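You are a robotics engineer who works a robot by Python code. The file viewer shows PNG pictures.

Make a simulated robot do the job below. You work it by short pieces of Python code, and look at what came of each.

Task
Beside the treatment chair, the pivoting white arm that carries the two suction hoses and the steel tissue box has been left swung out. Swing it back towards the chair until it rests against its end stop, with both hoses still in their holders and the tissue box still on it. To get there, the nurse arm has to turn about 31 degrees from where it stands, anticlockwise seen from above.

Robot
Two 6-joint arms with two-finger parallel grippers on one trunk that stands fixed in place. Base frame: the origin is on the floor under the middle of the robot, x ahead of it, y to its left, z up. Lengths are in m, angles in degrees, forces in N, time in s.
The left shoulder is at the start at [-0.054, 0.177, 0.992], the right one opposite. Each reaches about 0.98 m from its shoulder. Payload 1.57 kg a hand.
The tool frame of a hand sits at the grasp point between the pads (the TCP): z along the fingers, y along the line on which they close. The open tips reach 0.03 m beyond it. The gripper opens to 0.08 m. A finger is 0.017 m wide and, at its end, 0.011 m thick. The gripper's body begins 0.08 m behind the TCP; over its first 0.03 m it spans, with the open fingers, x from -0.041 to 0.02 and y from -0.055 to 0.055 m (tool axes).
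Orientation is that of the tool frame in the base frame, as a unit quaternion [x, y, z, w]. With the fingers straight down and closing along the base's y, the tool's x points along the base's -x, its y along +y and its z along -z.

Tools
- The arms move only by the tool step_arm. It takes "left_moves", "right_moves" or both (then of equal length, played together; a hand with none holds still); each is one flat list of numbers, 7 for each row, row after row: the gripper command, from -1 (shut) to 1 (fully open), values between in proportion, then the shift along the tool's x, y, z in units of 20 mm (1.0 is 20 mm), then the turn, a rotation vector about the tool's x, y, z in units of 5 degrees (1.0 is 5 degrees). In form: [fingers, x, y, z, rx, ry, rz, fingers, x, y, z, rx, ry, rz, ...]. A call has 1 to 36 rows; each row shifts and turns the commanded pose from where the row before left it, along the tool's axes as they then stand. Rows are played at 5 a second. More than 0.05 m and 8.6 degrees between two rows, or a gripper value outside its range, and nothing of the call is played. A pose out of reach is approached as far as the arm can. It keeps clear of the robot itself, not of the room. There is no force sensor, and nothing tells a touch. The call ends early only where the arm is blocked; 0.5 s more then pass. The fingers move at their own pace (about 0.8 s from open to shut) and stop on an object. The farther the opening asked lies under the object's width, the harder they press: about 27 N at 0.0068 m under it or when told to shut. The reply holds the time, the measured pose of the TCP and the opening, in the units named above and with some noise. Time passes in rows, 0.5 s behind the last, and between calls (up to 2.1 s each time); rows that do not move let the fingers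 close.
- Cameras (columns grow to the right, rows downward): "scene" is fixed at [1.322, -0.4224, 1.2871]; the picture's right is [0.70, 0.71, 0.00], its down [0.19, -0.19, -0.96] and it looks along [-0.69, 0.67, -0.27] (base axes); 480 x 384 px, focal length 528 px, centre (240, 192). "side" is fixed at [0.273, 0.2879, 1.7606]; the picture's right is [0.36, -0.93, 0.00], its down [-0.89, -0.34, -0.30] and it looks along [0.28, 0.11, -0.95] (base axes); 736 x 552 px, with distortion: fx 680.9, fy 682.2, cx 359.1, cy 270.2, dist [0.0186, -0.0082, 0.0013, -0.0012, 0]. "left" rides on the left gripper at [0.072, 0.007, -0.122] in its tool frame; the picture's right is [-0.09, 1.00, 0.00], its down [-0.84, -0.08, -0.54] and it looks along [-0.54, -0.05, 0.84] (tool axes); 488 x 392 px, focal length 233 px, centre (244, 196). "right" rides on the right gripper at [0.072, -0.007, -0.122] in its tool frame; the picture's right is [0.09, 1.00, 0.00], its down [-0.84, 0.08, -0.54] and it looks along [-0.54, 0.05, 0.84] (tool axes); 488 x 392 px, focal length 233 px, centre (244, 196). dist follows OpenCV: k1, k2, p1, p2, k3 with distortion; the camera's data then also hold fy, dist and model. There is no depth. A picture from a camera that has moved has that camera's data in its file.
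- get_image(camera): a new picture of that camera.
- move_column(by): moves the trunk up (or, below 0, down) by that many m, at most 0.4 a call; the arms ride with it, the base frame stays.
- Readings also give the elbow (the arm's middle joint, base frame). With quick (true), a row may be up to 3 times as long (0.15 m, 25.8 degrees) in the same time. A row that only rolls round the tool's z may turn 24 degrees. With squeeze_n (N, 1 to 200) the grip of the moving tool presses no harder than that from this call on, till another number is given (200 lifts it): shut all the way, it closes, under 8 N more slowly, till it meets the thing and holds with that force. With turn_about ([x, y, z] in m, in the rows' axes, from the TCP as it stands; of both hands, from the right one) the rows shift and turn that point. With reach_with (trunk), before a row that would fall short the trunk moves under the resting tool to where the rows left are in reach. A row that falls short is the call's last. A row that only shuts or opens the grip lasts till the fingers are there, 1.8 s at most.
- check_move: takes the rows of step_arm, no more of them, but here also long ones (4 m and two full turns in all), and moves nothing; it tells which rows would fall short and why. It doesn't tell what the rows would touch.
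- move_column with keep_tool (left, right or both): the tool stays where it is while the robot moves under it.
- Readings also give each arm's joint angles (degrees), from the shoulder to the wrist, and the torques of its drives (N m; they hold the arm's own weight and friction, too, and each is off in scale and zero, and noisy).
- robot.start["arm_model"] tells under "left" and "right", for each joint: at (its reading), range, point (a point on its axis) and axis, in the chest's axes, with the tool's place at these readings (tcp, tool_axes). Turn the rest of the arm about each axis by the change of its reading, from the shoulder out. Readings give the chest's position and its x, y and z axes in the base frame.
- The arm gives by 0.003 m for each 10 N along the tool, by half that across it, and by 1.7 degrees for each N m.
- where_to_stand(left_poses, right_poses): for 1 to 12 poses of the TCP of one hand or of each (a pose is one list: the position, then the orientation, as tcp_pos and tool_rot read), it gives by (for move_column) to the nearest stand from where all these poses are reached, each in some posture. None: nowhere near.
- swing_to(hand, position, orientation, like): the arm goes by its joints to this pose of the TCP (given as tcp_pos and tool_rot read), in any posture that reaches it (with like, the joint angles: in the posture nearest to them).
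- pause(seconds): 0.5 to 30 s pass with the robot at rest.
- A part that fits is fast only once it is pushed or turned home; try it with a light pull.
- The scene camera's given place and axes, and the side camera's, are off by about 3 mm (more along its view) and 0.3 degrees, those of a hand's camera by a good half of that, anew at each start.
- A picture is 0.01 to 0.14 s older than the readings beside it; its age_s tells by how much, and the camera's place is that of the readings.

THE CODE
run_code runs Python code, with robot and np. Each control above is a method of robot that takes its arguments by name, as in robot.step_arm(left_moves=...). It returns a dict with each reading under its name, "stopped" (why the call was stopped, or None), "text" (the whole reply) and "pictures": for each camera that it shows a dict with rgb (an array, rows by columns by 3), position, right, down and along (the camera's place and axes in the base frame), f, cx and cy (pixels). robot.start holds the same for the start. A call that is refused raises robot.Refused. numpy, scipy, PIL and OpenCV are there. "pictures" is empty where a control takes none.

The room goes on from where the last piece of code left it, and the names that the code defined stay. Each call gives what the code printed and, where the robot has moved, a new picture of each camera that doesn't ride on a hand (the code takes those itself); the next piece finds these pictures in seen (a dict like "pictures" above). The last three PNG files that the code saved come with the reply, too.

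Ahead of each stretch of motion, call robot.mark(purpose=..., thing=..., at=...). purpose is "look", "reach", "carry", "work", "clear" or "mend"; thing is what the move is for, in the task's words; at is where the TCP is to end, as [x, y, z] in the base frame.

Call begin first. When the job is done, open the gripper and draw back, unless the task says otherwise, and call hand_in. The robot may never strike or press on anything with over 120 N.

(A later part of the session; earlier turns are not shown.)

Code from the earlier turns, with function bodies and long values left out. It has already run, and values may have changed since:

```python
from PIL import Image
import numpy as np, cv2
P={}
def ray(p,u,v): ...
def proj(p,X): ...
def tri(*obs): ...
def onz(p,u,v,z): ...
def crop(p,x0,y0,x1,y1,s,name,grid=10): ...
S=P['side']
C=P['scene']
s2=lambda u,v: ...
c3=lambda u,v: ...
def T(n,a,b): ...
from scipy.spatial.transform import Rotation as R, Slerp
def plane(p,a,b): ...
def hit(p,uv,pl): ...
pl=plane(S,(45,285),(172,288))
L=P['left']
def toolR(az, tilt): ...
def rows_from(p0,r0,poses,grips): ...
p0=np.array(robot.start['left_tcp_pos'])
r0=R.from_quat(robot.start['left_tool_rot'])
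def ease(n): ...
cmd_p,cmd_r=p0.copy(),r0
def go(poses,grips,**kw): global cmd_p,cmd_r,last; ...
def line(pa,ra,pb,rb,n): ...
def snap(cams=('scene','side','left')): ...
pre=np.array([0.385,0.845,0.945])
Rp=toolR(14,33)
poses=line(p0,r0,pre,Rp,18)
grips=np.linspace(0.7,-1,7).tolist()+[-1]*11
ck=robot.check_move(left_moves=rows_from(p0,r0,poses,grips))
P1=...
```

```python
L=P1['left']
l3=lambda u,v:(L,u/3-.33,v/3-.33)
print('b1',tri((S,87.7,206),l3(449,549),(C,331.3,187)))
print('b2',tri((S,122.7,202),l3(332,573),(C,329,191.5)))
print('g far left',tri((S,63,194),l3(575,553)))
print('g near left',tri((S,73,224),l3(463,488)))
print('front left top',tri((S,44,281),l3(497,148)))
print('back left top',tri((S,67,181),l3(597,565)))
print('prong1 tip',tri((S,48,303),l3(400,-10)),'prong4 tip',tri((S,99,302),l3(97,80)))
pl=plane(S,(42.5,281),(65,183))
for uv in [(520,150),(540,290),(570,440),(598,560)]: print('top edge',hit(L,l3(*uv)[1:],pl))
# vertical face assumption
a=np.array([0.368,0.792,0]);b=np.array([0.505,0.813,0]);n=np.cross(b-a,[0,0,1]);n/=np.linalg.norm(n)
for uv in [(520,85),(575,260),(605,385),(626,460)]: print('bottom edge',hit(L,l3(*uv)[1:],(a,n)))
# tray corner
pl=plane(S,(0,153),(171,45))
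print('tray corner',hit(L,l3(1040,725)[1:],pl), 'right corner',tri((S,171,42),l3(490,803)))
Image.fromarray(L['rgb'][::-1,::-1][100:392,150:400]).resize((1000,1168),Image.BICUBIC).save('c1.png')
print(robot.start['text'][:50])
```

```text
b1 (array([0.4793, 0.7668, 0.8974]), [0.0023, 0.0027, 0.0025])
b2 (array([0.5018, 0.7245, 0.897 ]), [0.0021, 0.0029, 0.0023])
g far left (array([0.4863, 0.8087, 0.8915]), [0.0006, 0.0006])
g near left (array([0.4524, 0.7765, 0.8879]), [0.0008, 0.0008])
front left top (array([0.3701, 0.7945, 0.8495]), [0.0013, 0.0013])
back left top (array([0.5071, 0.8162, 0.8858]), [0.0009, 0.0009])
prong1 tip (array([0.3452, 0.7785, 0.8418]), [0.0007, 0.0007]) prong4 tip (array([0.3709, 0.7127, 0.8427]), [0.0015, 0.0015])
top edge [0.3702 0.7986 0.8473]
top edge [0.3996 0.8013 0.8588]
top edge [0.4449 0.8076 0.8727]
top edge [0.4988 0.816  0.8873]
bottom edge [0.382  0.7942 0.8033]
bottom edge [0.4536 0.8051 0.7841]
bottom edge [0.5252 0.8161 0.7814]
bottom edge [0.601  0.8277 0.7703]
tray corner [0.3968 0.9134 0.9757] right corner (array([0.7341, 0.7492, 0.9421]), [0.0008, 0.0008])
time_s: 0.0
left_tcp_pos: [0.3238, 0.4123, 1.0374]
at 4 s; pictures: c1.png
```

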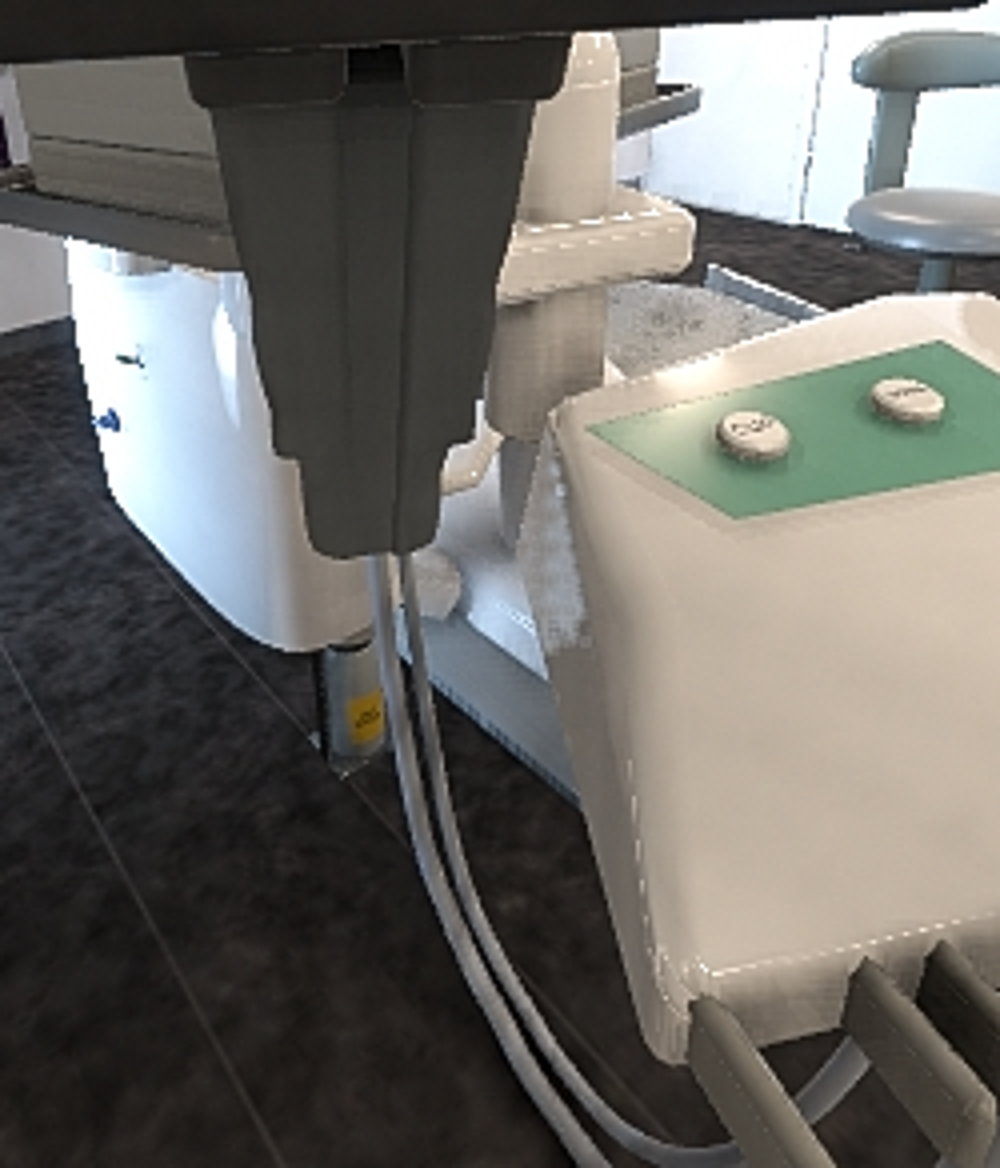

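```python
print(L['position'])
for z in [0.825,0.835,0.845]:
    print(z,[onz(L,*l3(*uv)[1:],z)[:2].round(3).tolist() for uv in [(520,85),(575,260),(605,385),(626,460)]])
for uv in [(845,700),(950,712),(1040,738)]: print('tray',onz(L,*l3(*uv)[1:],0.942))
for dy in [0.812,0.82,0.83]:
    print(dy,proj(S,[0.44,dy,0.835]))
print('finger tip',proj(L,cmd_p+cmd_r.apply([0.0085,0,0.03]))*3,proj(L,cmd_p+cmd_r.apply([0.0085,0.011,0.03]))*3,proj(L,cmd_p+cmd_r.apply([0.0085,-0.011,0.03]))*3,proj(L,cmd_p+cmd_r.apply([0.0085,-0.015,0.0]))*3)
```

```text
[0.2603 0.8217 1.0077]
0.825 [[0.369, 0.797], [0.418, 0.808], [0.474, 0.817], [0.523, 0.826]]
0.835 [[0.363, 0.798], [0.41, 0.809], [0.462, 0.817], [0.508, 0.826]]
0.845 [[0.357, 0.8], [0.401, 0.81], [0.451, 0.818], [0.494, 0.826]]
tray [0.4977 0.9058 0.942 ]
tray [0.5164 0.9557 0.942 ]
tray [0.5677 1.0266 0.942 ]
0.812 [ 61.97846444 237.13633695]
0.82 [ 57.03740413 235.25977436]
0.83 [ 50.87126834 232.91825466]
finger tip [725.84104755 466.44959285] [773.12803076 462.2388591 ] [678.88514112 470.63084541] [648.97443044 533.24115135]
at 4 s; pictures: none, as the robot has not moved
```

```python
piv=np.array([1.02,0.96,0]);c0=np.array([0.428,0.826,0.858]);Rc=toolR(12,33)
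def arc(th,piv,c,Rc):
    Z=R.from_euler('z',th,degrees=True)
    return (piv+Z.apply(c-piv),Z*Rc)
a0=arc(-1.3,piv,c0,Rc);print(a0[0])
down=line(cmd_p,cmd_r,a0[0],a0[1],7)
steps=np.array([.3,.35,.4,.45,.55,.7,.85,1,1,1,1,1,1,.9,.75,.55,.35,.15])
ths=-1.3+np.cumsum(steps);print(ths)
push=[arc(t,piv,c0,Rc) for t in ths]
full=down+push+[arc(t,piv,c0,Rc) for t in [16,20,24,28,32,35]]
print(robot.check_move(left_moves=rows_from(cmd_p,cmd_r,full,[-1]*len(full)))['text'])
go(down,[-1]*len(down))
tau_free=np.array(last['left_joint torques'])
robot.mark(purpose='work',thing='nurse arm',at=push[-1][0].round(3).tolist())
go(push,[-1]*len(push))
P2=snap()
Image.fromarray(P2['left']['rgb'][::-1,::-1]).resize((976,784),Image.BICUBIC).save('c1.png')
crop(P2['side'],0,0,400,360,3,'c2.png')
```

```text
[0.42511227 0.83946539 0.858     ]
[-1.   -0.65 -0.25  0.2   0.75  1.45  2.3   3.3   4.3   5.3   6.3   7.3
  8.3   9.2   9.95 10.5  10.85 11.  ]
every row is in reach
stopped None t 5.8 tcp [0.4269, 0.8416, 0.8579] err mm [ 1.8  2.1 -0.1] rot [ 0.05 -0.15  0.09] w 0.0005
 q [61.3, 67.7, 0.0, 95.6, 34.6, 66.3, -57.6] tau [5.13, -28.31, 0.4, -7.3, 0.39, -0.01, -0.26] chest [-0.0837, -0.0006, 0.9962]
stopped None t 9.7 tcp [0.4645, 0.7177, 0.8587] err mm [0.1 2.2 0.7] rot [ 0.01 -0.21 -0.14] w 0.0005
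 q [51.3, 45.7, 0.0, 114.8, 24.7, 56.5, -35.0] tau [0.5, -25.52, 0.37, -5.55, 0.85, 0.69, -0.23] chest [-0.0838, -0.0002, 0.9961]
at 10 s; pictures: scene, side, c1.png, c2.png
```

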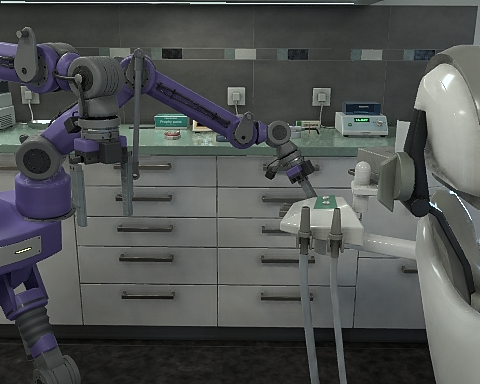

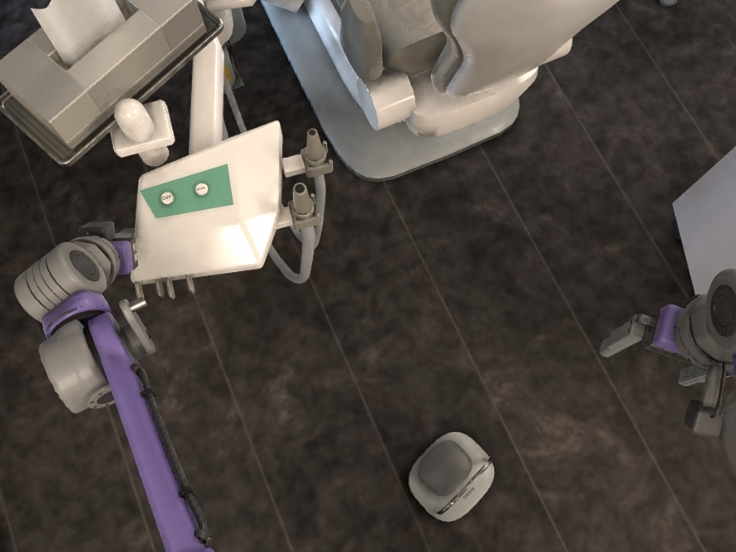

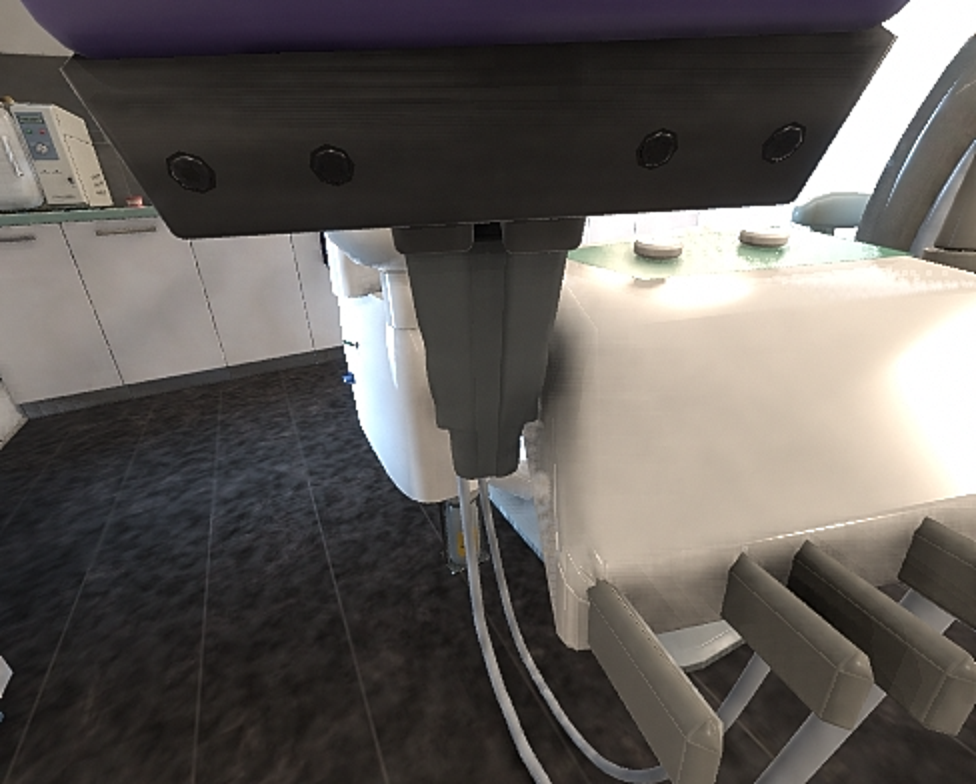

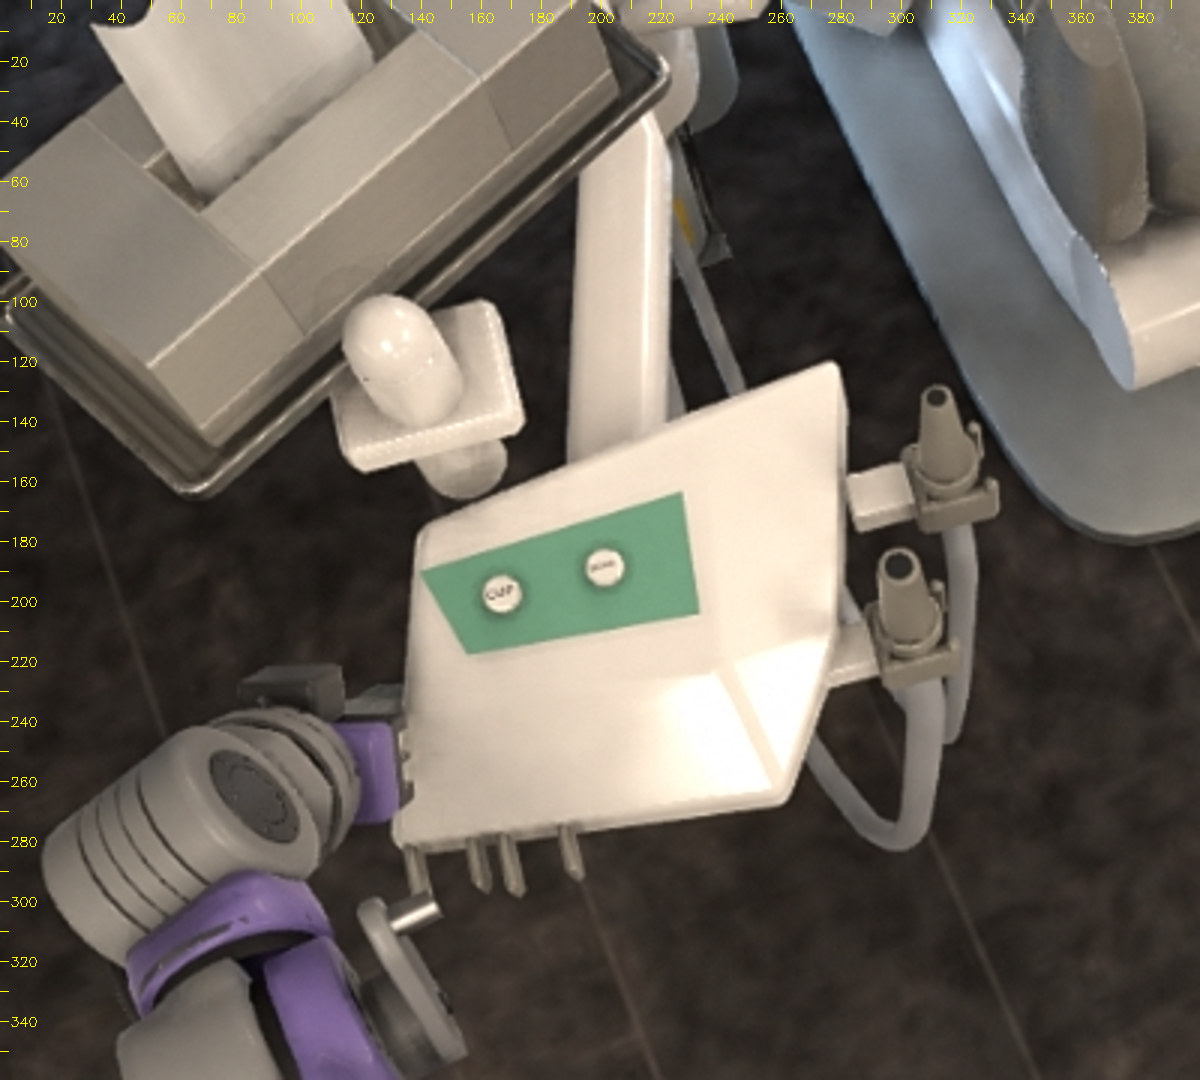

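```python
S2=P2['side']
F={ # name: (z, uv0, uv1)
'gfl':(0.8996,(63,194),(139.7,190)),
'gfr':(0.901,(153,180.3),(226.7,163.3)),
'gnr':(0.894,(151.2,221.5),(232.3,204)),
'gnl':(0.894,(73,224),(155.3,217.3)),
'b1':(0.8997,(87.4,205.8),(166.5,197.2)),
'b2':(0.8996,(122.5,201.7),(200.7,188.3)),
'nf':(0.936,(238.5,162),(311.3,131.7)),
'nn':(0.926,(215.3,217),(298.8,187.8)),
'tray':(0.942,(172,41),(222.5,23)),
'frt':(0.884,(214.5,143),(277,120.5)),
'p4':(0.85,(99.5,304),(191.5,293)),
'p1':(0.85,(79,306),(171.5,298)),
'seam':(1.015,(99,36),(159.5,25.5)),
}
def fit(A,B):
    A=np.array(A)[:,:2];B=np.array(B)[:,:2]
    a=A-A.mean(0);b=B-B.mean(0)
    th=np.arctan2((a[:,0]*b[:,1]-a[:,1]*b[:,0]).sum(),(a*b).sum())
    M=np.array([[np.cos(th),-np.sin(th)],[np.sin(th),np.cos(th)]])
    t=B.mean(0)-M@A.mean(0)
    return np.degrees(th),np.linalg.solve(np.eye(2)-M,t),(B-(A@M.T+t))*1000
A=[onz(S,*v[1],v[0]) for v in F.values()];B=[onz(S2,*v[2],v[0]) for v in F.values()]
th,pv,res=fit(A,B);print(th,pv);print(dict(zip(F,res.round(1).tolist())))
# hand position in the nurse arm's own (start) frame
Z=R.from_euler('z',-th,degrees=True);pv3=np.r_[pv,0]
print('tcp in start frame',pv3+Z.apply(np.array(last['left_tcp_pos'])-pv3))
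for t in [20,31,33]:
    Z=R.from_euler('z',t,degrees=True)
    print(t,{k:(pv3+Z.apply(a-pv3)).round(3).tolist() for k,a in zip(F,A) if k in('nf','nn','tray','b1')})
```

```text
9.020378620663674 [1.10546185 1.03693163]
{'gfl': [-0.9, -0.2], 'gfr': [0.4, -0.4], 'gnr': [-0.6, -0.6], 'gnl': [-0.3, -0.2], 'b1': [-0.1, 0.0], 'b2': [0.1, -0.3], 'nf': [0.5, 0.1], 'nn': [0.6, -0.2], 'tray': [3.5, 0.7], 'frt': [-0.5, -0.4], 'p4': [-1.1, 0.4], 'p1': [-1.2, 0.6], 'seam': [-0.2, 0.6]}
tcp in start frame [0.42237604 0.82214174 0.8587    ]
20 {'b1': [0.612, 0.568, 0.9], 'nf': [0.785, 0.442, 0.936], 'nn': [0.71, 0.414, 0.926], 'tray': [0.857, 0.641, 0.942]}
31 {'b1': [0.71, 0.482, 0.9], 'nf': [0.904, 0.392, 0.936], 'nn': [0.836, 0.35, 0.926], 'tray': [0.937, 0.601, 0.942]}
33 {'b1': [0.73, 0.469, 0.9], 'nf': [0.927, 0.385, 0.936], 'nn': [0.86, 0.341, 0.926], 'tray': [0.953, 0.595, 0.942]}
at 10 s; pictures: none, as the robot has not moved
```

```python
keys=[k for k in F if k!='tray']
th,pv,res=fit([onz(S,*F[k][1],F[k][0]) for k in keys],[onz(S2,*F[k][2],F[k][0]) for k in keys]);print(th,pv,np.abs(res).max())
pv3=np.r_[pv,0];c1=cmd_p.copy();R1=cmd_r;th1=th
st=np.array([.25,.5,.75]+[1]*17+[.8,.6,.45,.3,.2]);st*= (29.6-th1)/st.sum()
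ths=np.cumsum(st)
push=[(arc(t,pv3,c1,R1)[0],R.from_euler('z',t-1.5*t/ths[-1],degrees=True)*R1) for t in ths]
print(st.max(),push[-1][0])
ck=robot.check_move(left_moves=rows_from(cmd_p,cmd_r,push,[-1]*len(push)))['text'];print(ck)
if 'every row' in ck:
    robot.mark(purpose='work',thing='nurse arm',at=arc(31-th1,pv3,c1,R1)[0].round(3).tolist())
    go(push,[-1]*len(push))
    P3=snap()
    Image.fromarray(P3['left']['rgb'][::-1,::-1]).resize((976,784),Image.BICUBIC).save('c1.png')
    crop(P3['side'],120,0,520,300,3,'c2.png')
```

```text
9.061654956243204 [1.1030816  1.03337305] 0.9244303216638938
0.985052520084259 [0.61655804 0.51165211 0.858     ]
every row is in reach
stopped None t 16.7 tcp [0.6153, 0.5128, 0.8588] err mm [-1.3  1.1  0.8] rot [-0.08  0.25 -0.  ] w 0.0005
 q [24.2, 42.3, 0.0, 112.6, -8.9, 51.6, 22.6] tau [-0.59, -23.87, 0.39, -7.03, 0.61, -0.59, -0.23] chest [-0.084, -0.0002, 0.9961]
at 17 s; pictures: scene, side, c1.png, c2.png
```

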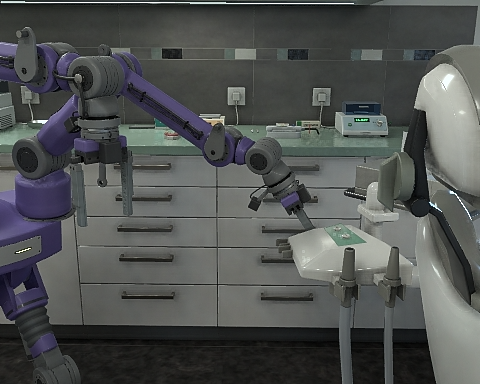

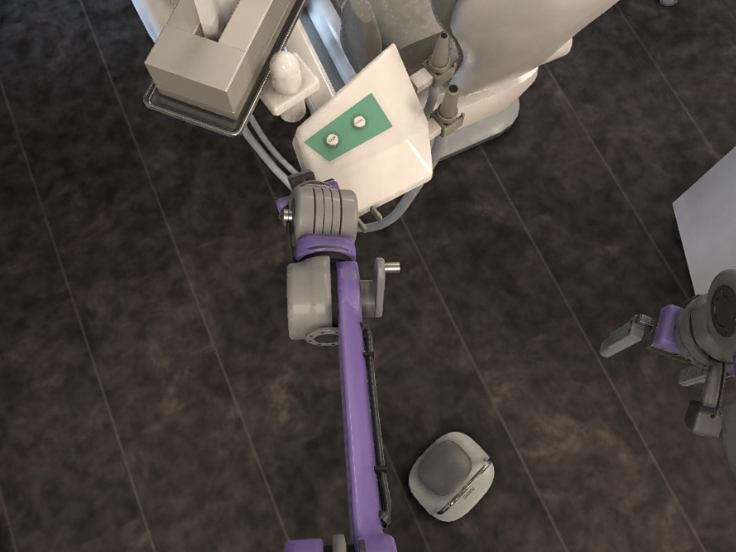

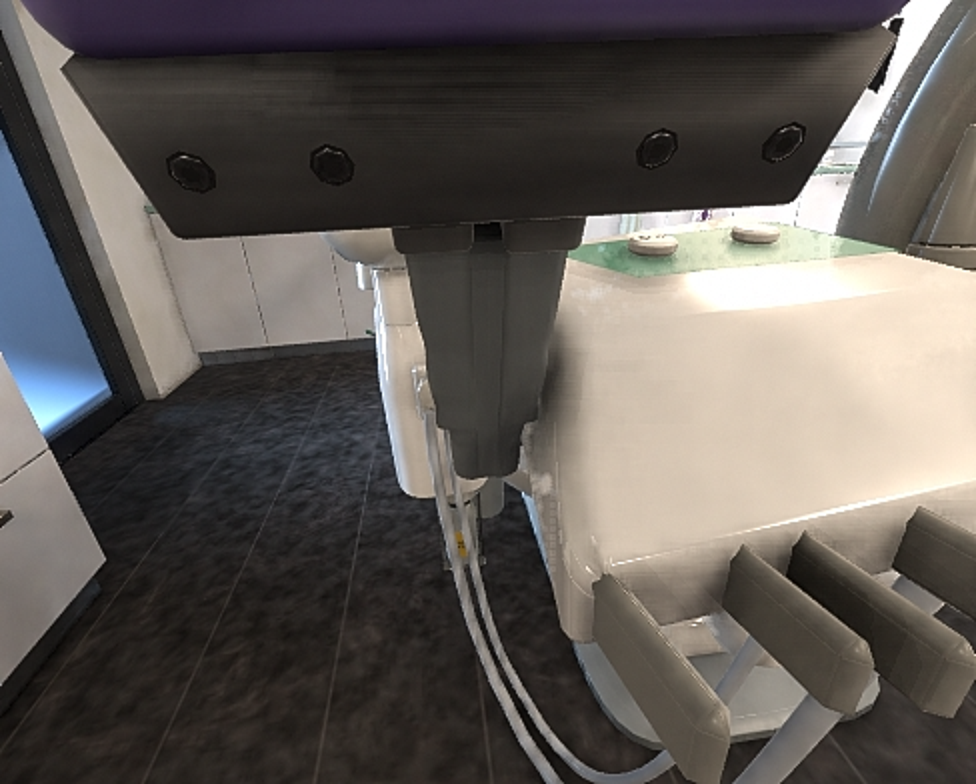

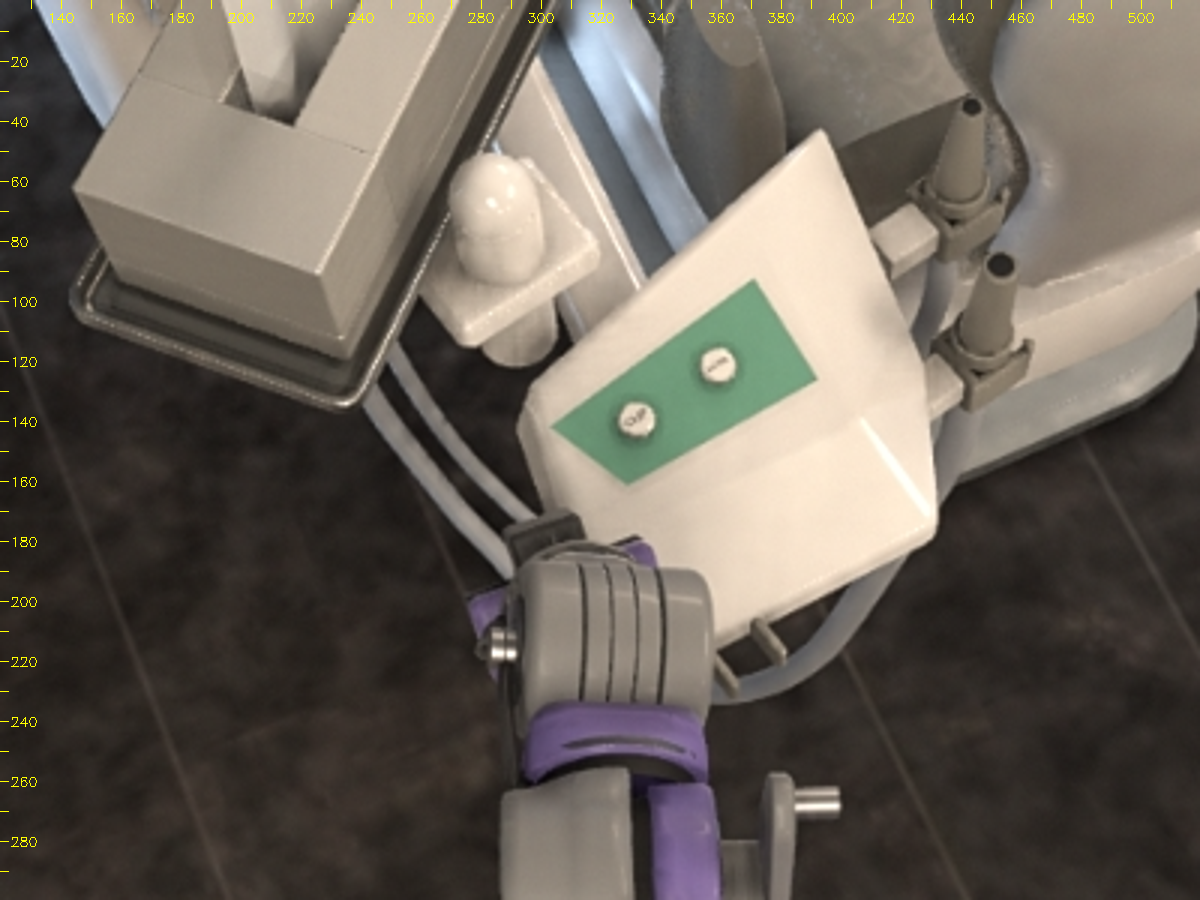

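```python
S3=P3['side']
c=lambda x,y:(120+x/3-.33,y/3-.33)
G={'gfl':c(551,427),'gfr':c(754,279),'gnr':c(818,379),'gnl':c(628,486),'b1':c(636,419),'b2':c(717,364),'nf':c(972,105),'nn':c(1001,265),'frt':c(820,130),'p4':c(780,665)}
th3,pv_,res=fit([onz(S,*F[k][1],F[k][0]) for k in G],[onz(S3,*G[k],F[k][0]) for k in G]);print(th3,pv_,dict(zip(G,res.round(1).tolist())))
def label(p):
    a=p['rgb'].astype(float);g=(a[...,1]-a[...,0])/(a[...,1]+a[...,0]+1)
    m=(g>0.08).astype(np.uint8)
    n,lab,stt,cen=cv2.connectedComponentsWithStats(m)
    i=1+np.argmax(stt[1:,4])
    mm=cv2.dilate((lab==i).astype(np.uint8),np.ones((5,5)))>0
    inner=cv2.fillConvexPoly(np.zeros_like(m),cv2.convexHull(np.argwhere(lab==i)[:,::-1].astype(np.int32)),1)
    inner=cv2.erode(inner,np.ones((5,5)))>0
    d=a[...,0]-a[...,1]
    ring=cv2.dilate(mm.astype(np.uint8),np.ones((3,3)))>0
    w0=np.median(d[ring&~mm]);w1=np.median(d[lab==i])
    w=np.clip((d-w0)/(w1-w0),0,1)*mm;w[inner]=1
    ys,xs=np.nonzero(w);u=(xs*w[ys,xs]).sum()/w.sum();v=(ys*w[ys,xs]).sum()/w.sum()
    o,dd=ray(p,u,v);return o+dd*(0.898-o[2])/dd[2]
def ang(p,pv):
    a=label(S)[:2]-pv;b=label(p)[:2]-pv
    return np.degrees(np.arctan2(a[0]*b[1]-a[1]*b[0],a@b)).round(3),np.linalg.norm(a).round(4),np.linalg.norm(b).round(4)
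print(ang(S2,pv_),ang(S3,pv_))
for i in range(3): print(ang(snap(['side'])['side'],pv_))
# tissue box relative to the arm
def back(X,t): 
    q=np.r_[pv_,0];return (q+R.from_euler('z',-t,degrees=True).apply(X-q)).round(4)
print('box corner',back(onz(S2,48.7,122,1.015),ang(S2,pv_)[0]),back(onz(S3,*c(318,275),1.015),ang(S3,pv_)[0]))
```

```text
29.447751741490908 [1.10605862 1.03631813] {'gfl': [-1.8, -0.4], 'gfr': [-0.2, 0.1], 'gnr': [0.3, -0.8], 'gnl': [-1.0, -1.5], 'b1': [0.3, -0.2], 'b2': [1.2, -0.2], 'nf': [2.9, -0.4], 'nn': [1.3, -0.3], 'frt': [0.1, 0.5], 'p4': [-3.1, 3.2]}
(np.float64(9.002), np.float64(0.681), np.float64(0.6812)) (np.float64(29.332), np.float64(0.681), np.float64(0.6807))
(np.float64(29.337), np.float64(0.681), np.float64(0.6807))
(np.float64(29.34), np.float64(0.681), np.float64(0.6807))
(np.float64(29.339), np.float64(0.681), np.float64(0.6807))
box corner [0.5047 0.8902 1.015 ] [0.5041 0.89   1.015 ]
at 17 s; pictures: none, as the robot has not moved
```

```python
pv3=np.r_[pv_,0];c2=cmd_p.copy();R2=cmd_r;done=0.
a_prev=29.34;tau0=last['left_joint torques'][0]
for step,n in [(1.2,5),(0.45,2),(0.35,2),(0.35,2),(0.35,2),(0.35,2)]:
    ps=[arc(done+step*(i+1)/n,pv3,c2,R2) for i in range(n)]
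    rr=go(ps,[-1]*n);done+=step
    a=ang(snap(['side'])['side'],pv_)[0]
    print('cmd',round(29.34+done,2),'arm',a,'followed',round((a-a_prev)/step,2))
    if rr['stopped'] or (29.34+done-a)>0.17 or abs(rr['left_joint torques'][0]-tau0)>9: break
    a_prev=a
P4=snap()
crop(P4['side'],120,0,520,300,3,'c2.png')
```

```text
stopped None t 18.6 tcp [0.6269, 0.5041, 0.8585] err mm [-0.8  2.6  0.5] rot [ 0.16  0.21 -0.2 ] w 0.0005
 q [22.7, 43.3, 0.0, 111.4, -10.8, 52.1, 25.7] tau [-0.36, -24.54, 0.43, -6.99, 0.6, -0.52, -0.2] chest [-0.0839, -0.0003, 0.9962]
cmd 30.54 arm 30.53 followed 0.99
stopped None t 19.3 tcp [0.6275, 0.5026, 0.8587] err mm [-4.4  4.8  0.7] rot [ 0.18  0.3  -0.03] w 0.0005
 q [22.5, 43.5, 0.0, 111.2, -11.5, 52.3, 26.6] tau [-5.49, -23.09, 0.4, -8.15, 1.51, -1.58, -0.1] chest [-0.0848, 0.0006, 0.9963]
cmd 30.99 arm 30.618 followed 0.2
at 19 s; pictures: scene, side, c2.png
```

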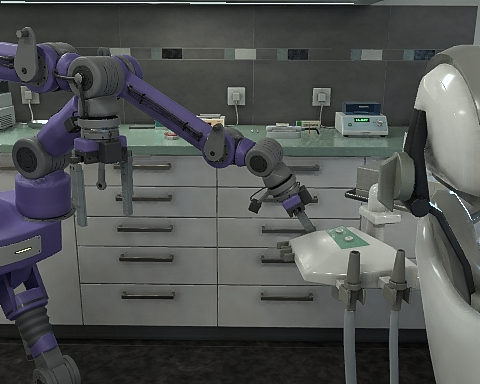

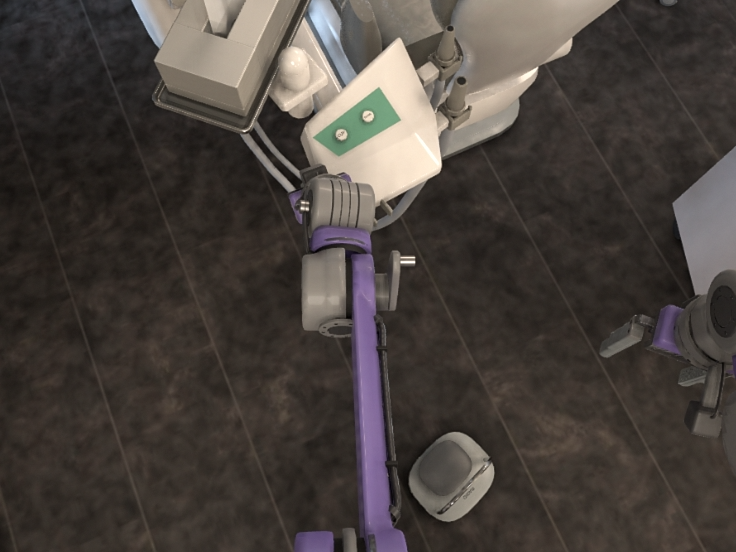

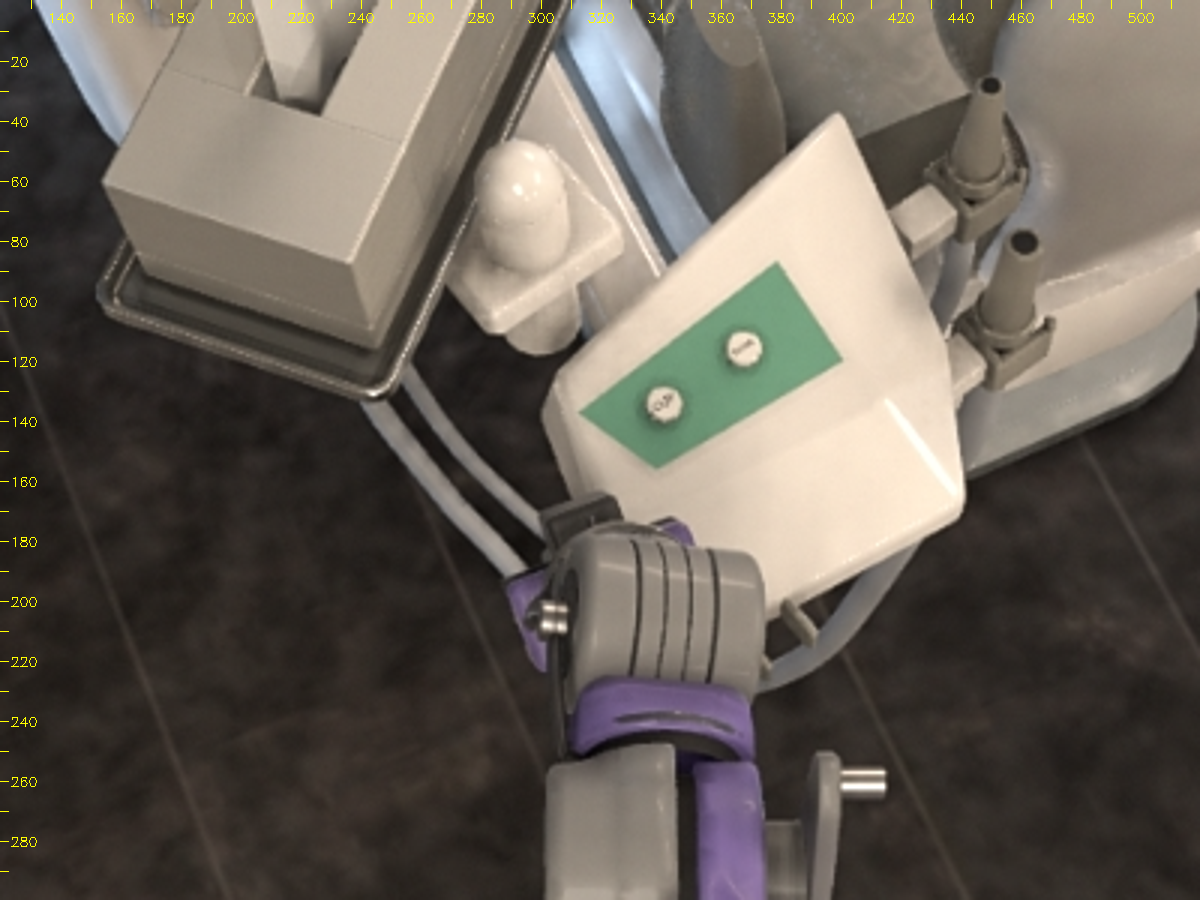

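```python
step,n=0.45,2
rr=go([arc(done+step*(i+1)/n,pv3,c2,R2) for i in range(n)],[-1]*n);done+=step
for i in range(2): print('cmd',round(29.34+done,2),'arm',ang(snap(['side'])['side'],pv_))
```

```text
stopped None t 19.9 tcp [0.6275, 0.5025, 0.8586] err mm [-8.6  8.4  0.6] rot [ 0.07  0.1  -0.28] w 0.0005
 q [22.4, 43.6, 0.0, 111.1, -11.6, 52.4, 27.2] tau [-11.34, -21.73, 0.42, -9.99, 2.63, -3.44, 0.01] chest [-0.0861, 0.0019, 0.9971]
cmd 31.44 arm (np.float64(30.617), np.float64(0.681), np.float64(0.6806))
cmd 31.44 arm (np.float64(30.619), np.float64(0.681), np.float64(0.6807))
at 20 s; pictures: scene, side
```

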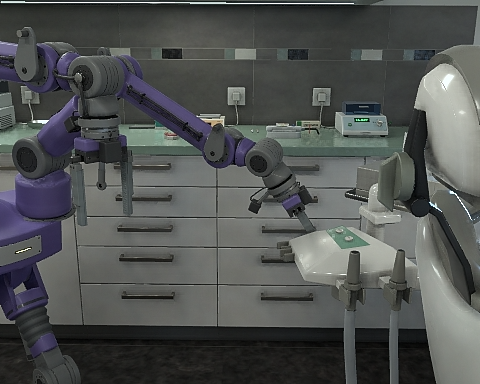

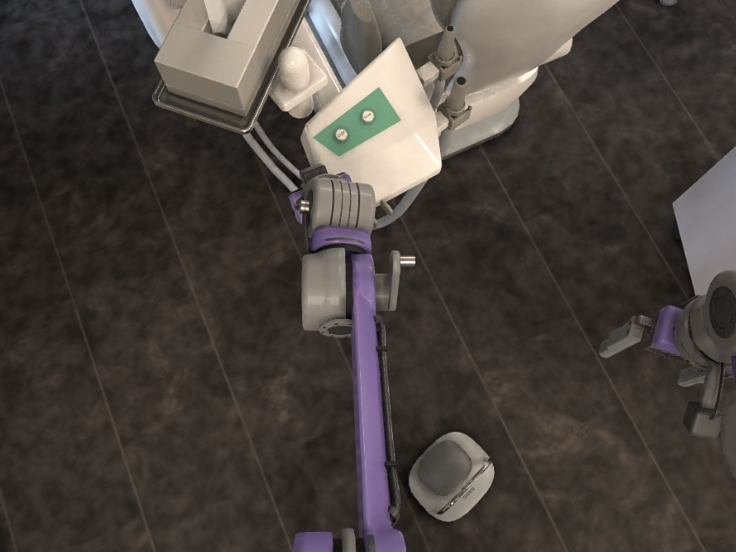

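```python
rad=(cmd_p-pv3)[:2];rad/=np.linalg.norm(rad);away=np.array([rad[1],-rad[0],0]);print(away)
A0=cmd_p.copy();A1=A0+0.075*away;A2=np.array([0.47,0.49,1.01])
n=14;ss=ease(n);sl=Slerp([0,1],R.concatenate([cmd_r,toolR(35,25)]))
ps=[((1-s)**2*A0+2*s*(1-s)*A1+s*s*A2,sl(s*s)) for s in ss]
gr=[-1]*8+[-.5,0,.5,1,1,1]
for p,g in zip(ps,gr): print(p[0].round(3),round((p[0]-A0)@away,3),g)
ck=robot.check_move(left_moves=rows_from(cmd_p,cmd_r,ps,gr))['text'];print(ck)
if 'every row' in ck and away[1]>0:
    robot.mark(purpose='clear',thing='nurse arm',at=A2.tolist())
    go(ps,gr)
    P5=snap()
    print(ang(P5['side'],pv_))
    crop(P5['side'],120,0,520,300,3,'c2.png')
    crop(P5['scene'],260,110,460,384,4,'c1.png')
    Image.fromarray(P5['left']['rgb'][::-1,::-1]).resize((976,784),Image.BICUBIC).save('c3.png')
```

```text
[-0.75569221  0.65492693  0.        ]
[0.634 0.495 0.858] 0.002 -1
[0.63  0.499 0.858] 0.008 -1
[0.622 0.504 0.86 ] 0.017 -1
[0.612 0.51  0.864] 0.029 -1
[0.599 0.514 0.871] 0.041 -1
[0.583 0.517 0.882] 0.055 -1
[0.566 0.518 0.896] 0.068 -1
[0.548 0.516 0.914] 0.081 -1
[0.529 0.512 0.934] 0.093 -0.5
[0.511 0.507 0.956] 0.103 0
[0.495 0.501 0.976] 0.111 0.5
[0.482 0.496 0.994] 0.117 1
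[0.473 0.492 1.006] 0.121 1
[0.47 0.49 1.01] 0.123 1
every row is in reach
stopped None t 23.2 tcp [0.4699, 0.4897, 1.011] err mm [-0.1 -0.3  1. ] rot [-0.06  0.03  0.16] w 0.0797
 q [32.2, 12.9, 0.0, 100.2, 3.1, 58.2, 3.1] tau [3.29, -17.4, 0.32, -6.85, 0.14, -0.13, -0.26] chest [-0.0837, -0.0001, 0.9967]
(np.float64(30.615), np.float64(0.681), np.float64(0.6807))
at 23 s; pictures: scene, side, c2.png, c1.png, c3.png
```

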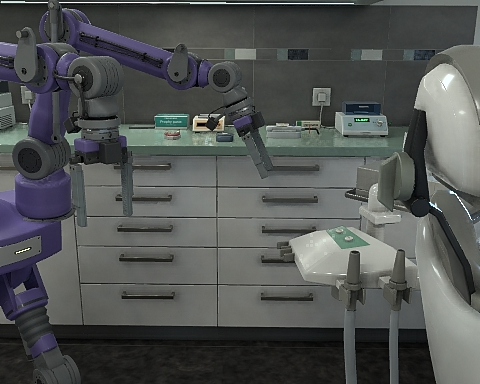

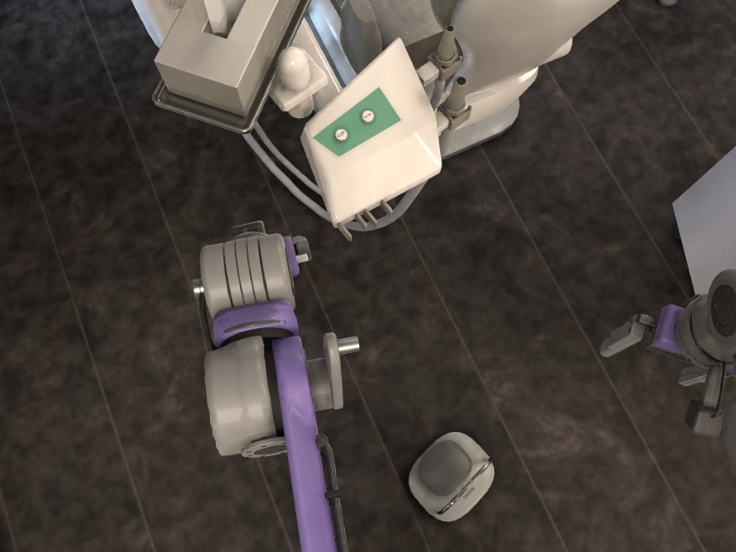

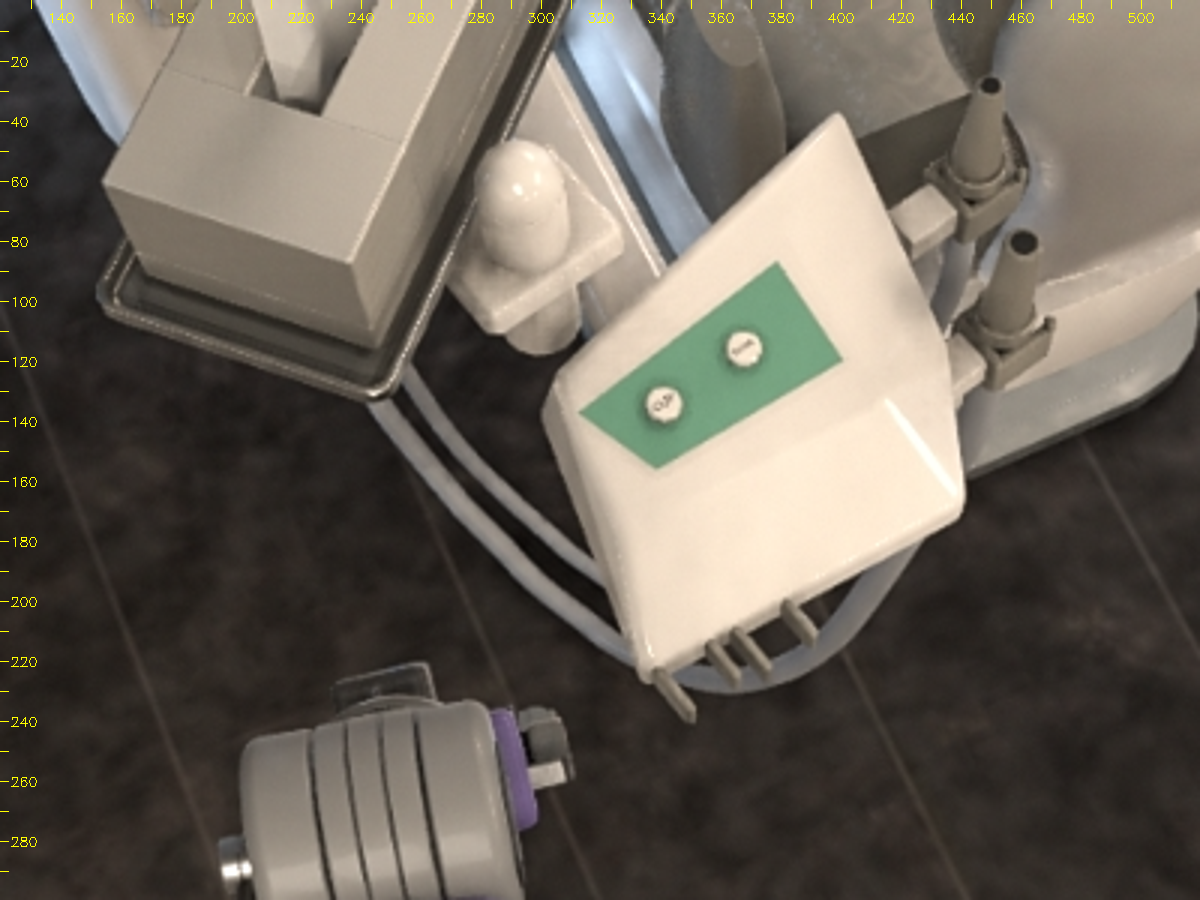

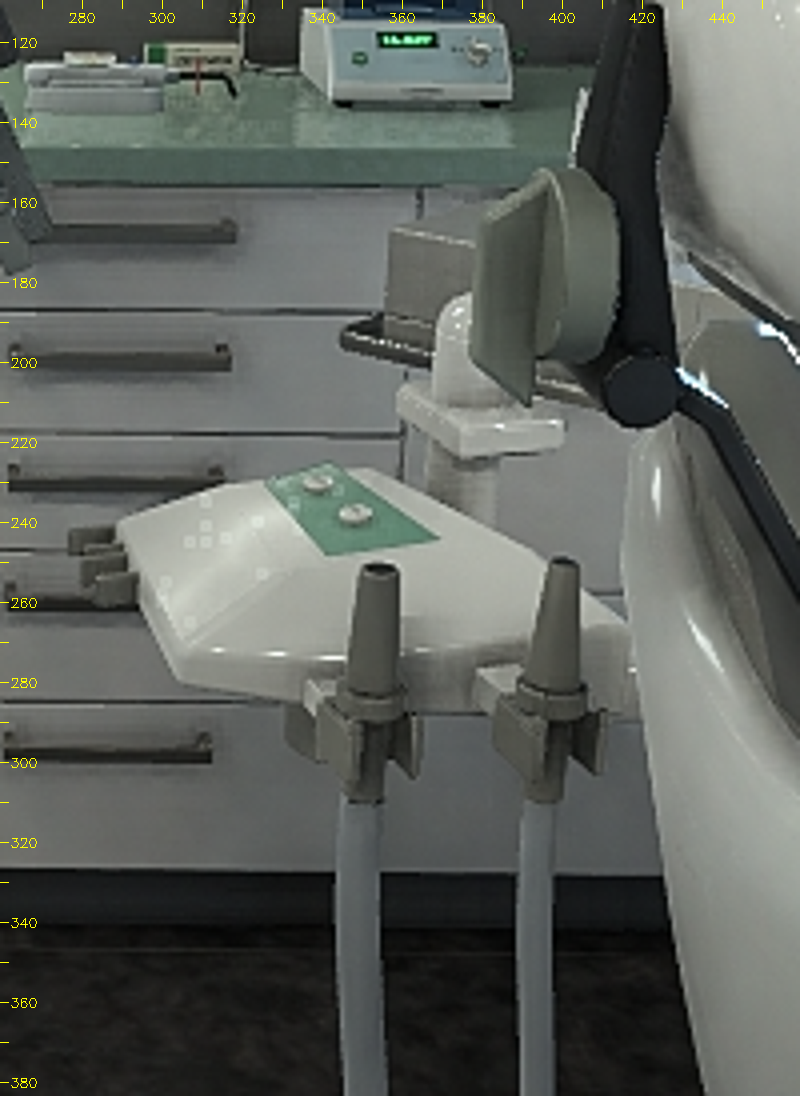

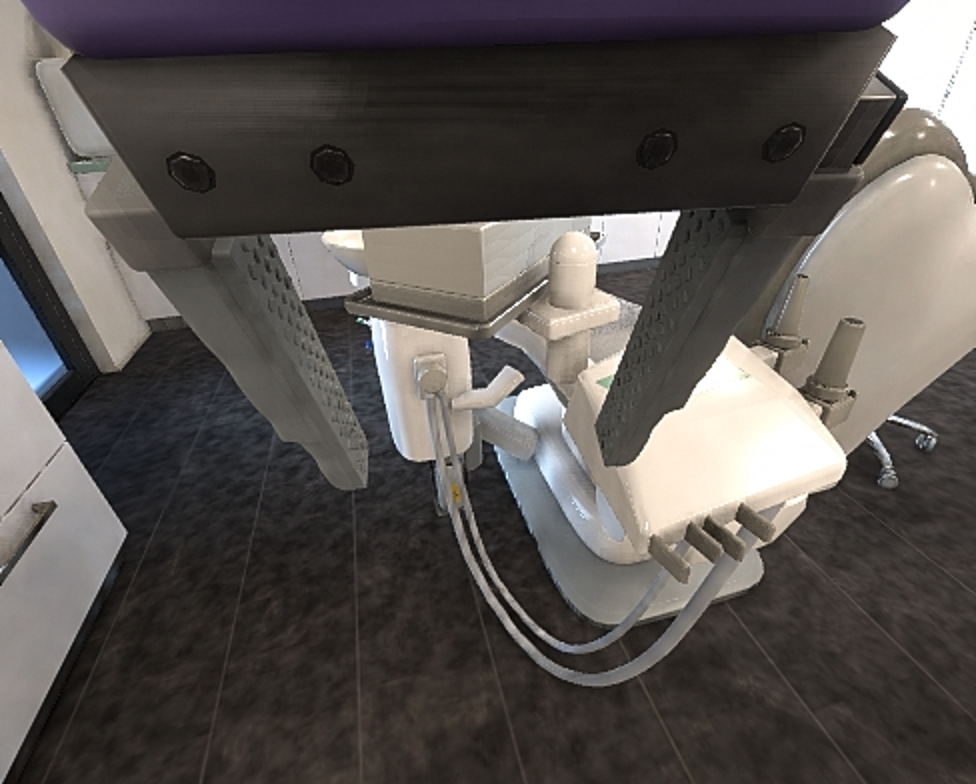

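Request:
hand_in()

```text
Handed in.
```

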